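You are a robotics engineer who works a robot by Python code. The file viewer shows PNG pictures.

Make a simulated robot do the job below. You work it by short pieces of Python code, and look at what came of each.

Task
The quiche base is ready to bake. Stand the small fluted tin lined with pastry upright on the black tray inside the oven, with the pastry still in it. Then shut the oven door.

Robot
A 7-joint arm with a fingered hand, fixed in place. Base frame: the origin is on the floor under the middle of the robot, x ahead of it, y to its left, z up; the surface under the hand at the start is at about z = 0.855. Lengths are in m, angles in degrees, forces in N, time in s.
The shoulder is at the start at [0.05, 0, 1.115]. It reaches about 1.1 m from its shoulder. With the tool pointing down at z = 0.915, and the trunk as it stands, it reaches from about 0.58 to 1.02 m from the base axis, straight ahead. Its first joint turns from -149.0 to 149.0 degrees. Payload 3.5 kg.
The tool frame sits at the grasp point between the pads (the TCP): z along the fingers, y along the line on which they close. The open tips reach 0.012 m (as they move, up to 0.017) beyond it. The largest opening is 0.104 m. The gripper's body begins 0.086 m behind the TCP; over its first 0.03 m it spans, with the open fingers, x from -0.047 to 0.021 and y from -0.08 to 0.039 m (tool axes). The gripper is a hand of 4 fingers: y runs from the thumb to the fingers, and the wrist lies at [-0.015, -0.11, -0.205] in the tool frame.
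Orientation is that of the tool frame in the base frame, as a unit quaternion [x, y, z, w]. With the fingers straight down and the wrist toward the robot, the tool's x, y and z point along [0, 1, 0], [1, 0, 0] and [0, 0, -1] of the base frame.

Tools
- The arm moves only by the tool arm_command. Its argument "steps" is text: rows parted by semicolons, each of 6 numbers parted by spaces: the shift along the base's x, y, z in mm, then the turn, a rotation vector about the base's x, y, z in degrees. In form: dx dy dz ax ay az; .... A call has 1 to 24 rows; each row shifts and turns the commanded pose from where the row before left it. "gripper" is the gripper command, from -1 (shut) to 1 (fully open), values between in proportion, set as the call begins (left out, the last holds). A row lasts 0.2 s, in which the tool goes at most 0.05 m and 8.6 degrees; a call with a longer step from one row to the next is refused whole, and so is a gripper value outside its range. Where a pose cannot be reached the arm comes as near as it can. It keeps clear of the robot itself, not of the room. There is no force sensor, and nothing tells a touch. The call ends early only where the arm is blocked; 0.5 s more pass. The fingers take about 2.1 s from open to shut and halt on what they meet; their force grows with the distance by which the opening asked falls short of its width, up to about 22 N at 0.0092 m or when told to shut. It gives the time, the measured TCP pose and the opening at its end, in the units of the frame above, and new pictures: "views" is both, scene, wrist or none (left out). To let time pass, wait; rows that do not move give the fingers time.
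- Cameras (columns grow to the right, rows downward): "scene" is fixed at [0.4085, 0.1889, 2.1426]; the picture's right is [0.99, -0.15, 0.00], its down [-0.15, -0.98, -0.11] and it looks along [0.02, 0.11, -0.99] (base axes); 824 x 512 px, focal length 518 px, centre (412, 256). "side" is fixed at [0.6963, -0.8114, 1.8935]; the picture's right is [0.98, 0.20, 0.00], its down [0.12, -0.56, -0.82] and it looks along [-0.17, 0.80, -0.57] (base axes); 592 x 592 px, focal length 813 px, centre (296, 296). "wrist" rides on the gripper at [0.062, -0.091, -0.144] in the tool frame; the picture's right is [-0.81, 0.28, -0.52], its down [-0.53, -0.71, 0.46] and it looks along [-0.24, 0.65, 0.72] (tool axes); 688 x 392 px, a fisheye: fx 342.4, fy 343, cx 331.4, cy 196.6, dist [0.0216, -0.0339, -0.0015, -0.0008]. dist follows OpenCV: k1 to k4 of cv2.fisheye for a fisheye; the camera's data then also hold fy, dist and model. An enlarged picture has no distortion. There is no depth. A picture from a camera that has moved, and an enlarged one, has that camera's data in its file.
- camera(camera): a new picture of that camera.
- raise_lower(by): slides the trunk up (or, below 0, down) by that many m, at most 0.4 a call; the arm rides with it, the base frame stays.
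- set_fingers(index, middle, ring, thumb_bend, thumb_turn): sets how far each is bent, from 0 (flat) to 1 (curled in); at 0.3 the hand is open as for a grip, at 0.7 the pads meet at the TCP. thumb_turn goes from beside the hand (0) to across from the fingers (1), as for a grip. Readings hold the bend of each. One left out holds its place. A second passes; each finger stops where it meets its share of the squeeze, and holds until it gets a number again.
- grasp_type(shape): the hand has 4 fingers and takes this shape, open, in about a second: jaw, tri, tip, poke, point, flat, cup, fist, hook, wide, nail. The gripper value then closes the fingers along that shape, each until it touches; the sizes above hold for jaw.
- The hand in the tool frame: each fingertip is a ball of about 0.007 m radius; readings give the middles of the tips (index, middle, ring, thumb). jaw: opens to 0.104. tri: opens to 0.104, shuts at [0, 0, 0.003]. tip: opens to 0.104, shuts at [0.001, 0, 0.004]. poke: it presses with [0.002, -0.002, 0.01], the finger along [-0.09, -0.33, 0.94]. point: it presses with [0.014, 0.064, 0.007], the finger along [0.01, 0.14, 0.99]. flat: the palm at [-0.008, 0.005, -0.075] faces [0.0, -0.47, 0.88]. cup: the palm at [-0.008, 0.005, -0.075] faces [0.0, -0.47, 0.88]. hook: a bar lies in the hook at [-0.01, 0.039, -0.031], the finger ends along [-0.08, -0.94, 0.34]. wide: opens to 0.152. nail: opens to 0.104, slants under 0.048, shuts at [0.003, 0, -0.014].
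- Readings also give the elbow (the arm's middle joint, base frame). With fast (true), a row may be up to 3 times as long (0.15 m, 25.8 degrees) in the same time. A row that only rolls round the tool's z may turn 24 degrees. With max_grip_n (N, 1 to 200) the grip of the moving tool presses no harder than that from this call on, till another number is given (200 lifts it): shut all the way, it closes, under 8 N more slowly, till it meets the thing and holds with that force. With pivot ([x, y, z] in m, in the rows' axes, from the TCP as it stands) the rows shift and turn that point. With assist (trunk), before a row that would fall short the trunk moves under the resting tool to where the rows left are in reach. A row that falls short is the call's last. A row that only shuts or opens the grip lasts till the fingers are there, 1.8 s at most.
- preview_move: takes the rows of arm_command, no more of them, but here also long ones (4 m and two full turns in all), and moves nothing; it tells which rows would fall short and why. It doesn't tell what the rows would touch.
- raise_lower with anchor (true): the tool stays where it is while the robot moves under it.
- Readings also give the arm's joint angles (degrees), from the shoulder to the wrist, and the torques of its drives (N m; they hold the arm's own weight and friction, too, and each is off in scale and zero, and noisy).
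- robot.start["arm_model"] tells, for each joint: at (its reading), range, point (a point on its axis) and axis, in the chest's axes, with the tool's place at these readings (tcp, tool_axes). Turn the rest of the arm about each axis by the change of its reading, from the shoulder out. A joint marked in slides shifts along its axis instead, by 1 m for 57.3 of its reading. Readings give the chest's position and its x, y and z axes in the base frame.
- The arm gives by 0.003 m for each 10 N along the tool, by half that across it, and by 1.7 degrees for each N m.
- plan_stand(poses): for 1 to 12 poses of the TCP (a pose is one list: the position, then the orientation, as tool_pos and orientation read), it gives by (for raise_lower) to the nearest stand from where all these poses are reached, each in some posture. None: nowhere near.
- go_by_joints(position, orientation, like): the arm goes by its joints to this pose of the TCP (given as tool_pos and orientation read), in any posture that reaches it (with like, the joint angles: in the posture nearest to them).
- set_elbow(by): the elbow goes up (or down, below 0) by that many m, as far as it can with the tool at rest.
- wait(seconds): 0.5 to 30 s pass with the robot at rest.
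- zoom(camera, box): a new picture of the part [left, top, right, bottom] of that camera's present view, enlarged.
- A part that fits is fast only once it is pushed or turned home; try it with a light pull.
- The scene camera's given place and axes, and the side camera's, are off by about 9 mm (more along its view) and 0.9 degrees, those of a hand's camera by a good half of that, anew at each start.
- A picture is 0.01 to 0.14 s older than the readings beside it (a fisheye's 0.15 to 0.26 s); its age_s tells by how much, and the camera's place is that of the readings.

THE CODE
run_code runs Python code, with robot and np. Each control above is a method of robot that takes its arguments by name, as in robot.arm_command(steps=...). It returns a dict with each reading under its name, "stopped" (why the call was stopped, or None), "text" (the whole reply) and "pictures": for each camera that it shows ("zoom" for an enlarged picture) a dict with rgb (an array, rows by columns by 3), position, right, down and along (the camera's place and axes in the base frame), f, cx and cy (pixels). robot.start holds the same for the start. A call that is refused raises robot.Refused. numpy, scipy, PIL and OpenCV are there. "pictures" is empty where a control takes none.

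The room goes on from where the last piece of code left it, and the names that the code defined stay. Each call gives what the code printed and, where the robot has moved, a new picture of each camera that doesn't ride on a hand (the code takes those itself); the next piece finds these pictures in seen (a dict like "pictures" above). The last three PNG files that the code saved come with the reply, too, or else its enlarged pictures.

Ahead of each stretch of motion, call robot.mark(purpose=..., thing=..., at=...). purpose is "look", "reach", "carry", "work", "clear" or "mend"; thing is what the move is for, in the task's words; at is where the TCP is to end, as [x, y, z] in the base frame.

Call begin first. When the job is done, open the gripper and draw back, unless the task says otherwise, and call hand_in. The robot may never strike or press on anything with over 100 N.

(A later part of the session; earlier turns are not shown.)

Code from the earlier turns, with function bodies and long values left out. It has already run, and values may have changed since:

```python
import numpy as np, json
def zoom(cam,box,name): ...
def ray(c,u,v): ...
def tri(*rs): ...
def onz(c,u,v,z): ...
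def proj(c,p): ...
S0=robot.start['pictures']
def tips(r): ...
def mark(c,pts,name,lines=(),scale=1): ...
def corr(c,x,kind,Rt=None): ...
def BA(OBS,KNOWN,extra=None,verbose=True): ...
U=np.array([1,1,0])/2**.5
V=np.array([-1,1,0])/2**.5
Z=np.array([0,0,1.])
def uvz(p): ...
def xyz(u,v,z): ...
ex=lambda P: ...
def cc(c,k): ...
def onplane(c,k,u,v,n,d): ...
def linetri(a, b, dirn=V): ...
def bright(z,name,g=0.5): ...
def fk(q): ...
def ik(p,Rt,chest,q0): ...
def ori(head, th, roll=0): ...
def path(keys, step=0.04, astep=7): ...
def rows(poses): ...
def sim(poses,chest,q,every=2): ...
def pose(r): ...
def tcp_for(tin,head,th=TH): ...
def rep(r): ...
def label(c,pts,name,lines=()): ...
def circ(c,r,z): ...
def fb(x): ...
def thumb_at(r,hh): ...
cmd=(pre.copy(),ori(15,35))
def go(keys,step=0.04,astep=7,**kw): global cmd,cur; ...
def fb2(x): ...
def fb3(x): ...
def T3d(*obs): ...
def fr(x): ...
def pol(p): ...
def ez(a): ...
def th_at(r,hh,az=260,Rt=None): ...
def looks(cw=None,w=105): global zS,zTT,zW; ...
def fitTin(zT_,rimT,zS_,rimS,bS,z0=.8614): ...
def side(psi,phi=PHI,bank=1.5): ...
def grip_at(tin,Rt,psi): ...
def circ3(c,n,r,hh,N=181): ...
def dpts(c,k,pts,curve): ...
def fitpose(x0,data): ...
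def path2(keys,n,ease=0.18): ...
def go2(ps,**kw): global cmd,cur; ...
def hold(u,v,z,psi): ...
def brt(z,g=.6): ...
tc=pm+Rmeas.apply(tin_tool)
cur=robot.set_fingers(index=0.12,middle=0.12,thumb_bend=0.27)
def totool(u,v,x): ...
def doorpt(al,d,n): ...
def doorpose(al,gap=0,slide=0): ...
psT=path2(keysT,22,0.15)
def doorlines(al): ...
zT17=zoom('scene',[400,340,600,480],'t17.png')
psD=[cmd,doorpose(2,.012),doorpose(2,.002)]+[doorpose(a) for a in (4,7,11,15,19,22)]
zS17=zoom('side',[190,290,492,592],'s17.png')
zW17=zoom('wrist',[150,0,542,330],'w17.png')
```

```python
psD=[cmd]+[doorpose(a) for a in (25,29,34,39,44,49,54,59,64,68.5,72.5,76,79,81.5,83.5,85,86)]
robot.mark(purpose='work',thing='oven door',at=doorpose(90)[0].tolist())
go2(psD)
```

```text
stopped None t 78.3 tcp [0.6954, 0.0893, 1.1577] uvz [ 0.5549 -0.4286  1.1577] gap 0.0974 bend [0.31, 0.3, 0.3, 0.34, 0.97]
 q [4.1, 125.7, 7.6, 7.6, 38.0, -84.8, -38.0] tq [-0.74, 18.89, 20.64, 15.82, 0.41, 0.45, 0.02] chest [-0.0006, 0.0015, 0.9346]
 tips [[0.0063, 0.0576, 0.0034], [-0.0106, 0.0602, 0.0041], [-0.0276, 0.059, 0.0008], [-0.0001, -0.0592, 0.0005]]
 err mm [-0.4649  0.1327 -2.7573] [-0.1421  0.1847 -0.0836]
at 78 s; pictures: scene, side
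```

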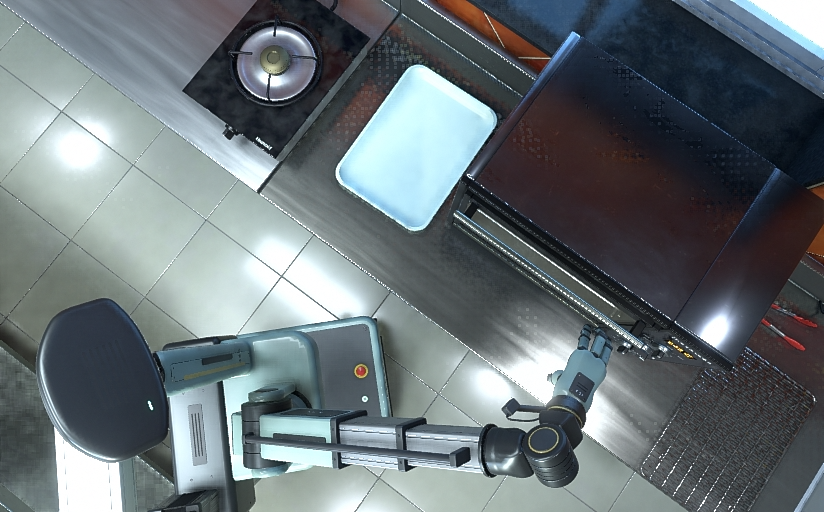

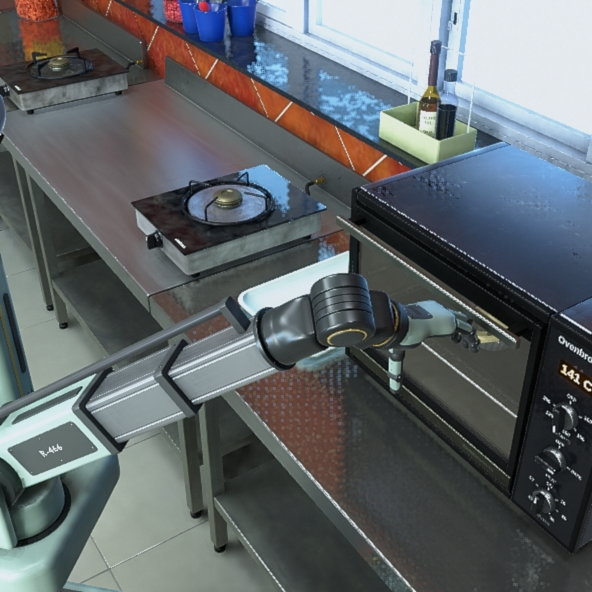

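```python
zS18=zoom('side',[330,170,592,432],'s18.png');label(cc(brt(zS18),'side'),tips(cur),'s18.png',doorlines(86))
zT18=zoom('scene',[590,280,710,370],'t18.png');label(cc(brt(zT18),'scene'),tips(cur),'t18.png',doorlines(86))
zS19=zoom('side',[505,280,585,360],'s19.png');bright(zS19,'s19.png',.55)
```

```text
at 82 s; pictures: s18.png, t18.png, s19.png
```

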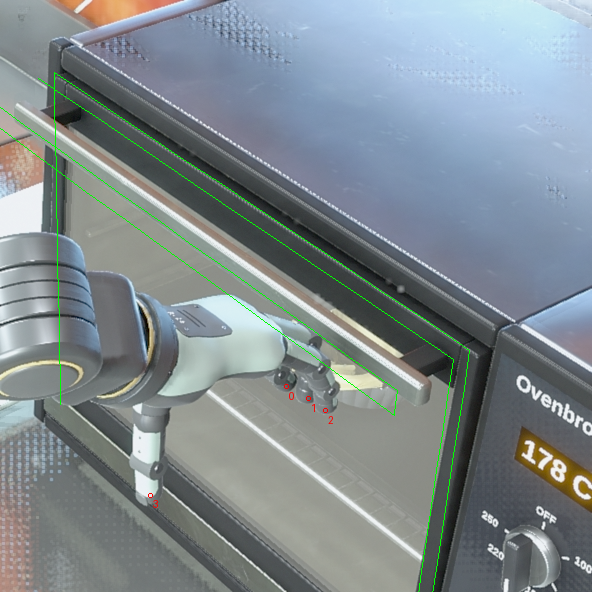

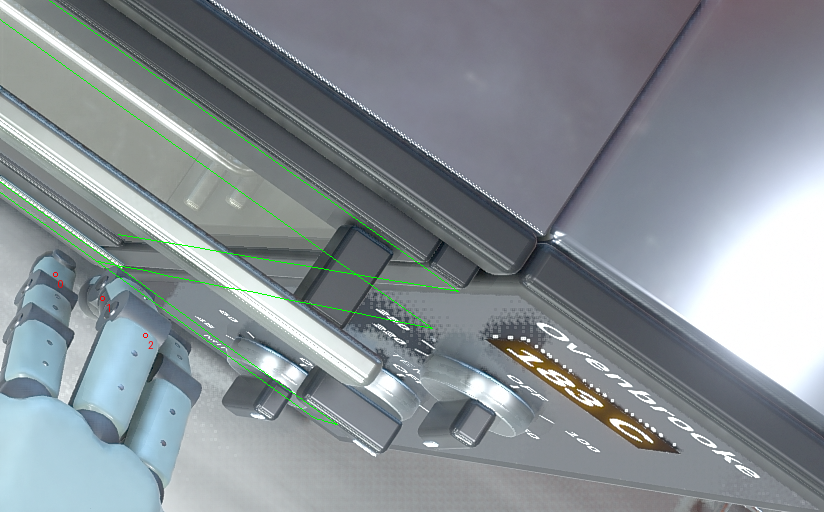

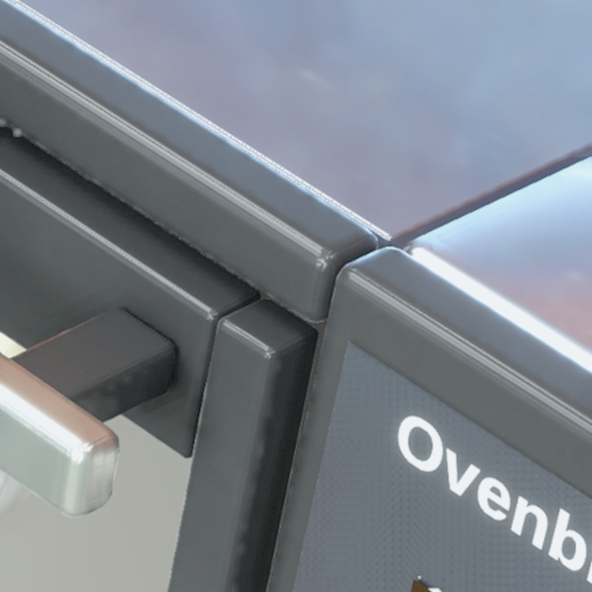

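```python
zS20=zoom('side',[465,440,565,540],'s20.png');bright(zS20,'s20.png',.5)
zS21=zoom('side',[320,170,400,250],'s21.png');bright(zS21,'s21.png',.5)
zT21=zoom('scene',[435,160,515,230],'t21.png');bright(zT21,'t21.png',.5)
p,e=T3d((zS19,'side',268,352),(zT18,'scene',462,281));print('door top outer',uvz(p),e)
p,e=T3d((zS19,'side',326,261),(zT18,'scene',512,268));print('lip corner',uvz(p),e)
p,e=T3d((zS19,'side',80,455),(zT18,'scene',366,380));print('handle end',uvz(p),e)
```

```text
door top outer [ 0.6743 -0.5107  1.2249] [0.00038812547126803514, 0.0003881254712681716]
lip corner [ 0.6815 -0.5134  1.2442] [0.0005110534006130919, 0.0005110534006132148]
handle end [ 0.6329 -0.5064  1.2161] [0.00012526456553212272, 0.000125264565531893]
at 86 s; pictures: s20.png, s21.png, t21.png
```

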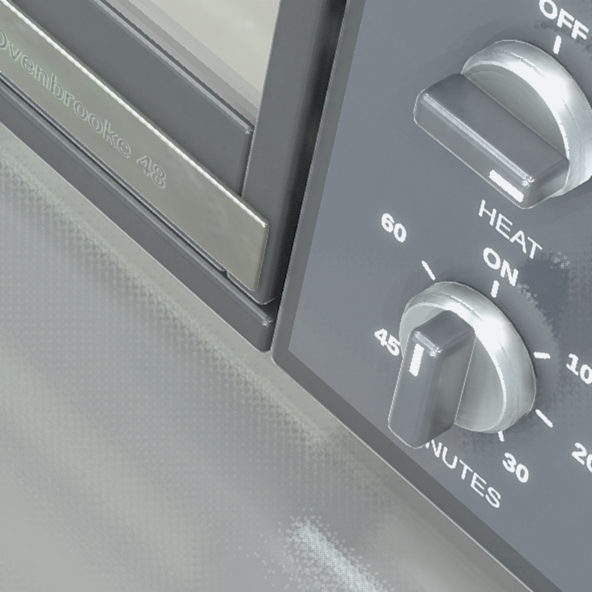

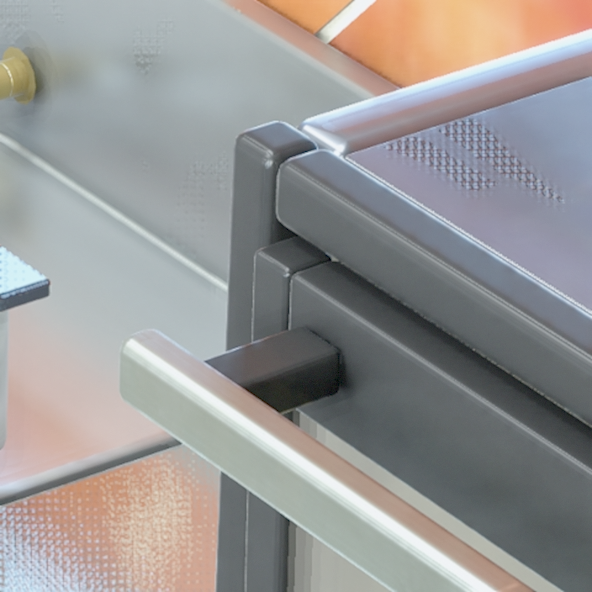

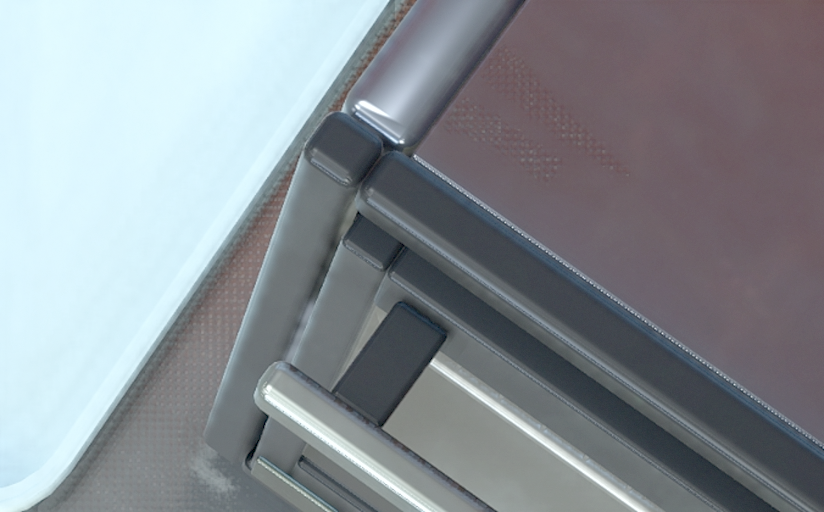

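```python
for n,a in dict(door_bottom=(260,298),door_mid=(283,10),strip=(268,322)).items(): print(n,uvz(onplane(zS20,'side',*a,V,-.5107)))
print('top',uvz(onplane(zS19,'side',268,352,V,-.5107)),uvz(onplane(zS19,'side',226,588,V,-.5107)))
p,e=T3d((zS21,'side',259,254),(zT21,'scene',346,244));print('door top L',uvz(p),e)
p,e=T3d((zS21,'side',283,168),(zT21,'scene',364,196));print('lip L',uvz(p),e)
print('door bottom L',uvz(onplane(zT21,'scene',248,466,Z,.903)),'post bottom',uvz(onplane(zT21,'scene',207,440,Z,.88)),'post top',uvz(onplane(zT21,'scene',309,155,Z,1.245)))
zS22=zoom('side',[505,280,585,360],'s22.png');bright(zS22,'s22.png',.55)
print(np.abs(zS22['rgb'].astype(int)-zS19['rgb']).mean())
```

```text
door_bottom [ 0.6811 -0.5107  0.899 ]
door_mid [ 0.6653 -0.5107  1.0151]
strip [ 0.6868 -0.5107  0.8861]
top [ 0.6748 -0.5107  1.2248] [ 0.6773 -0.5107  1.1681]
door top L [ 0.6721 -0.093   1.2249] [0.00019775277229844816, 0.00019775277229836422]
lip L [ 0.6794 -0.0908  1.244 ] [0.0003153776556336008, 0.0003153776556335096]
door bottom L [ 0.6772 -0.0904  0.903 ] post bottom [ 0.6809 -0.0728  0.88  ] post top [ 0.6793 -0.0739  1.245 ]
0.8072754976260044
at 88 s; pictures: s22.png
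```

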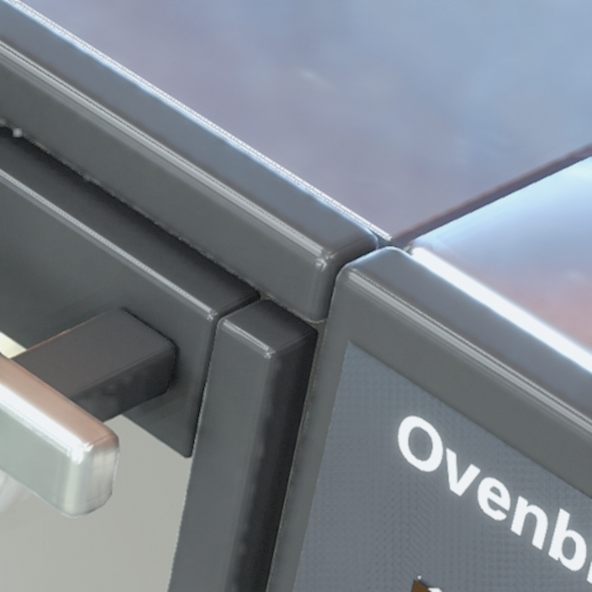

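```python
psD=[cmd]+[doorpose(a) for a in (87.2,88.3,89.1,89.7)]
robot.mark(purpose='work',thing='oven door',at=psD[-1][0].tolist())
go2(psD)
```

```text
stopped None t 89.5 tcp [0.7058, 0.1015, 1.1654] uvz [ 0.5708 -0.4273  1.1654] gap 0.0964 bend [0.31, 0.32, 0.3, 0.34, 0.97]
 q [2.3, 125.8, 8.2, 8.2, 35.8, -85.6, -36.5] tq [-2.01, 18.51, 23.16, 18.33, 0.83, 1.1, 0.13] chest [-0.0009, 0.0012, 0.9346]
 tips [[0.0063, 0.0576, 0.0034], [-0.0111, 0.0562, 0.0048], [-0.0276, 0.059, 0.0008], [-0.0005, -0.0586, 0.0015]]
 err mm [-2.9084 -0.5108 -1.2778] [ 0.2885  0.0819 -0.0714]
at 90 s; pictures: scene, side
```

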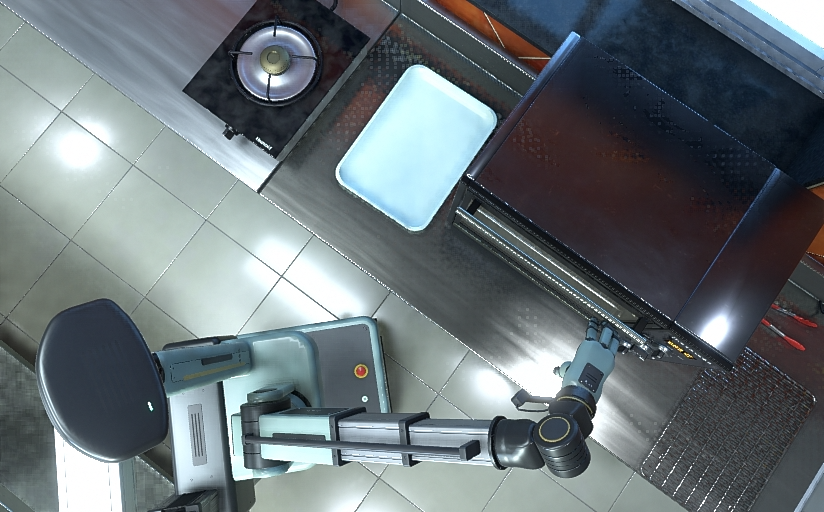

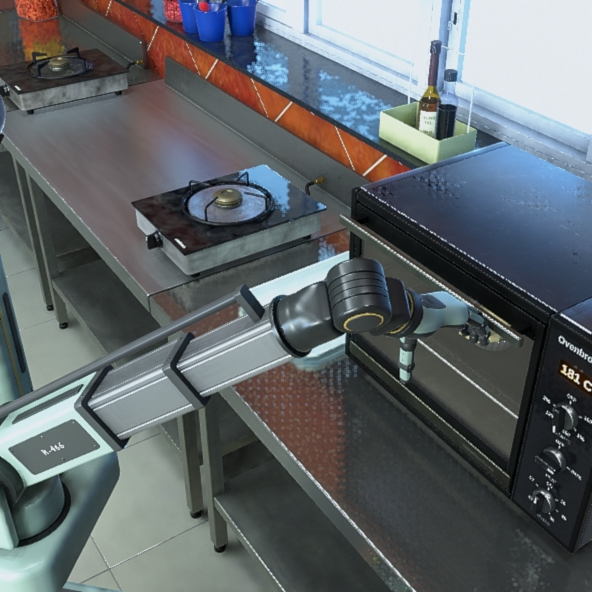

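```python
zS23=zoom('side',[505,280,585,360],'s23.png');bright(zS23,'s23.png',.55)
zT23=zoom('scene',[590,280,710,370],'t23.png');bright(zT23,'t23.png',.6)
print(np.abs(zS23['rgb'].astype(int)-zS22['rgb']).mean())
```

```text
7.2679210037740445
at 92 s; pictures: s23.png, t23.png
```

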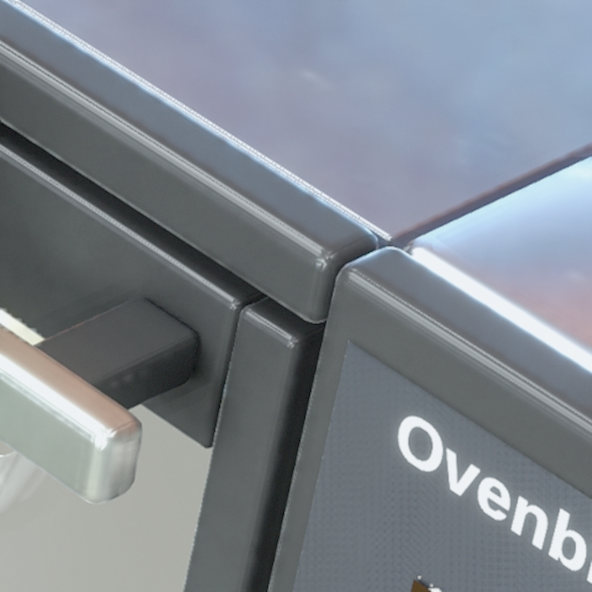

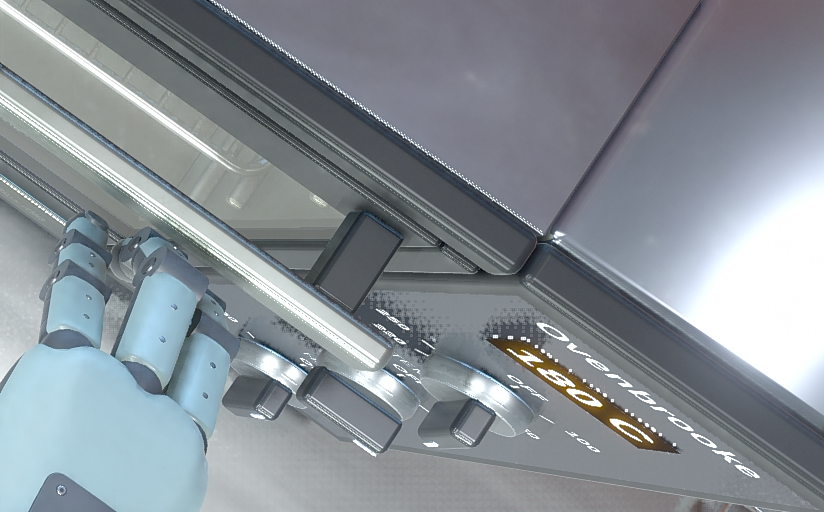

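```python
p,e=T3d((zS23,'side',293,338),(zT23,'scene',474,269));print('door top outer',uvz(p),e)
p0=cmd[0].copy()
ps=path2([cmd,(p0-0.05*U,cmd[1]),(p0-0.14*U-0.02*V+[0,0,.01],cmd[1])],7,0.3)
print(robot.preview_move(steps=rows(ps))['text'])
robot.mark(purpose='clear',thing='oven door',at=ps[-1][0].tolist())
go2(ps,gripper=1)
```

```text
door top outer [ 0.6794 -0.5113  1.2262] [0.0006357061087559267, 0.000635706108755877]
every row is in reach
fingertips at the last pose, as now bent (base frame): [[0.658, 0.033, 1.188], [0.672, 0.023, 1.187], [0.683, 0.01, 1.19], [0.583, -0.05, 1.158]]
stopped None t 96.3 tcp [0.6225, -0.0114, 1.1753] uvz [ 0.4321 -0.4482  1.1753] gap 0.0971 bend [0.31, 0.3, 0.3, 0.34, 0.97]
 q [16.0, 129.9, 6.8, 6.8, 44.2, -95.8, -42.2] tq [-0.87, 17.2, 23.41, 17.87, 0.46, 0.33, 0.14] chest [-0.0007, 0.0013, 0.9346]
 tips [[0.0063, 0.0576, 0.0034], [-0.0105, 0.0584, 0.004], [-0.0276, 0.059, 0.0008], [-0.0005, -0.0586, 0.0015]]
 err mm [-1.3556 -0.2737 -1.3778] [ 0.3177  0.1925 -0.0139]
at 96 s; pictures: scene, side
```

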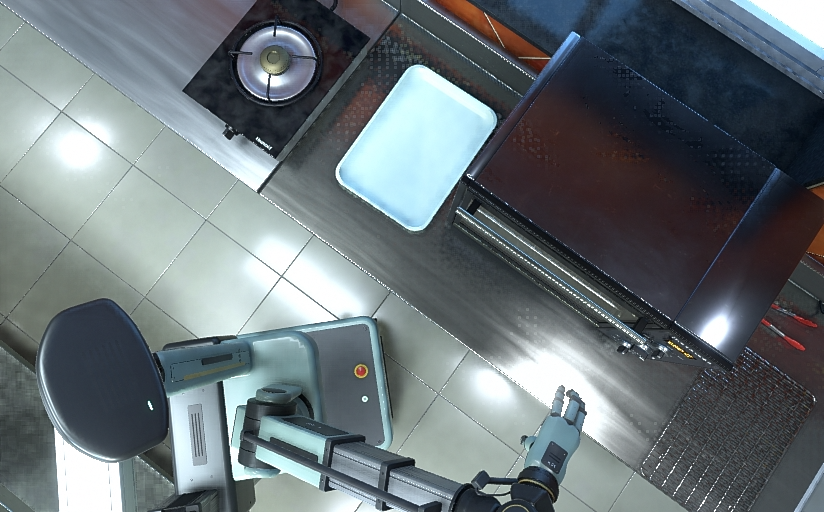

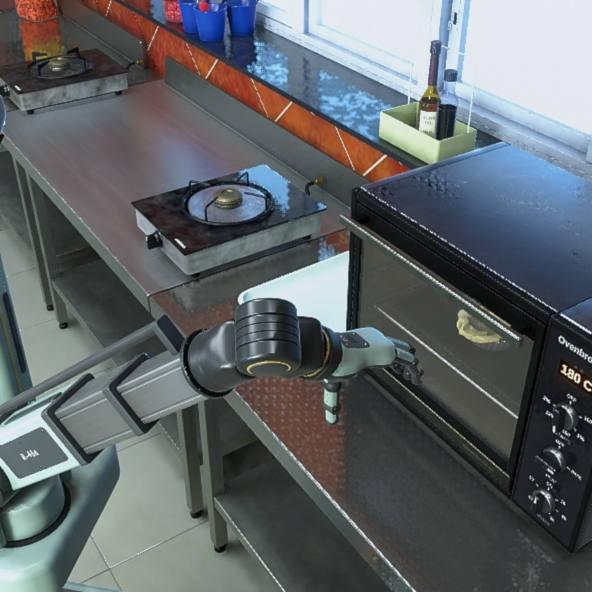

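```python
zS24=zoom('side',[505,280,585,360],'s24.png');bright(zS24,'s24.png',.55)
print(np.abs(zS24['rgb'].astype(int)-zS23['rgb']).mean(),np.abs(zS24['rgb'].astype(int)-zS22['rgb']).mean())
Wn=robot.camera(camera='wrist')['pictures']['wrist']
u,v=proj(cc(Wn,'wrist'),tc+[0,0,.02])[0];print(u,v)
zW24=zoom('wrist',[u-50,v-50,u+50,v+50],'w24.png');bright(zW24,'w24.png',.7)
u,v=proj(cc(S0['side'],'side'),tc+[0,0,.02])[0];zS25=zoom('side',[u-60,v-60,u+60,v+60],'s25.png');bright(zS25,'s25.png',.7)
```

```text
1.6096194378500122 7.395117139943998
240.49548164985356 91.72043586795253
at 100 s; pictures: s24.png, w24.png, s25.png
```

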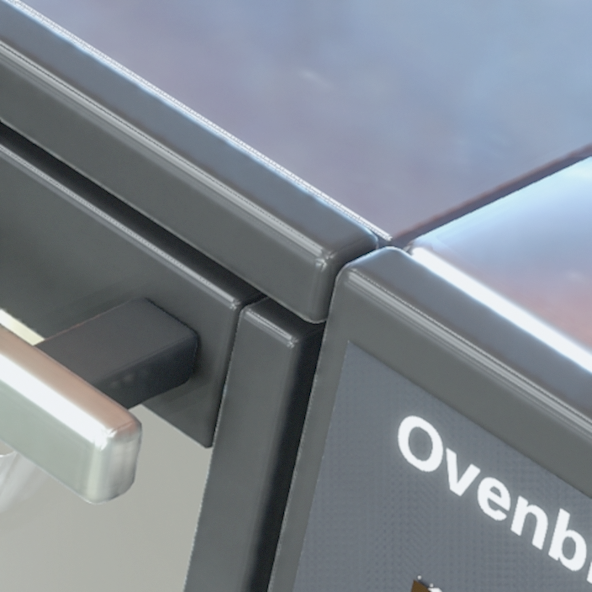

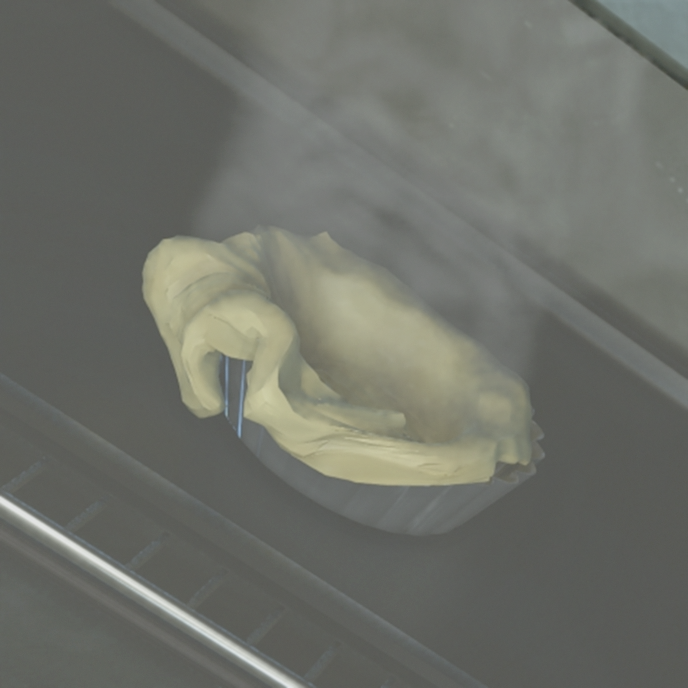

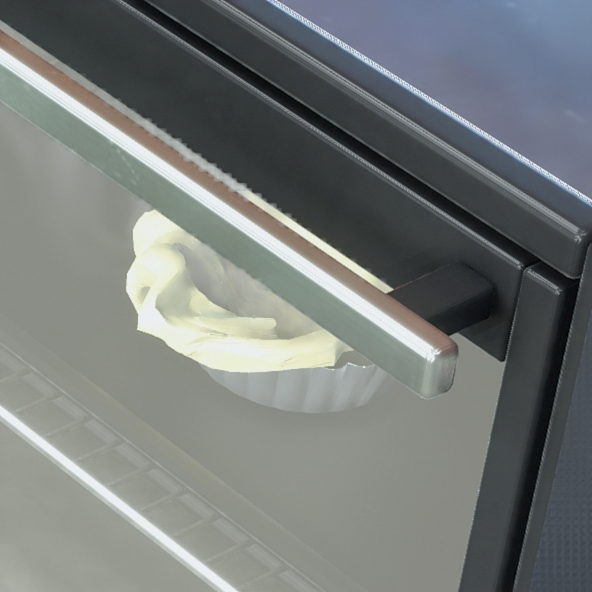

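Request:
hand_in()

```text
Handed in.
```

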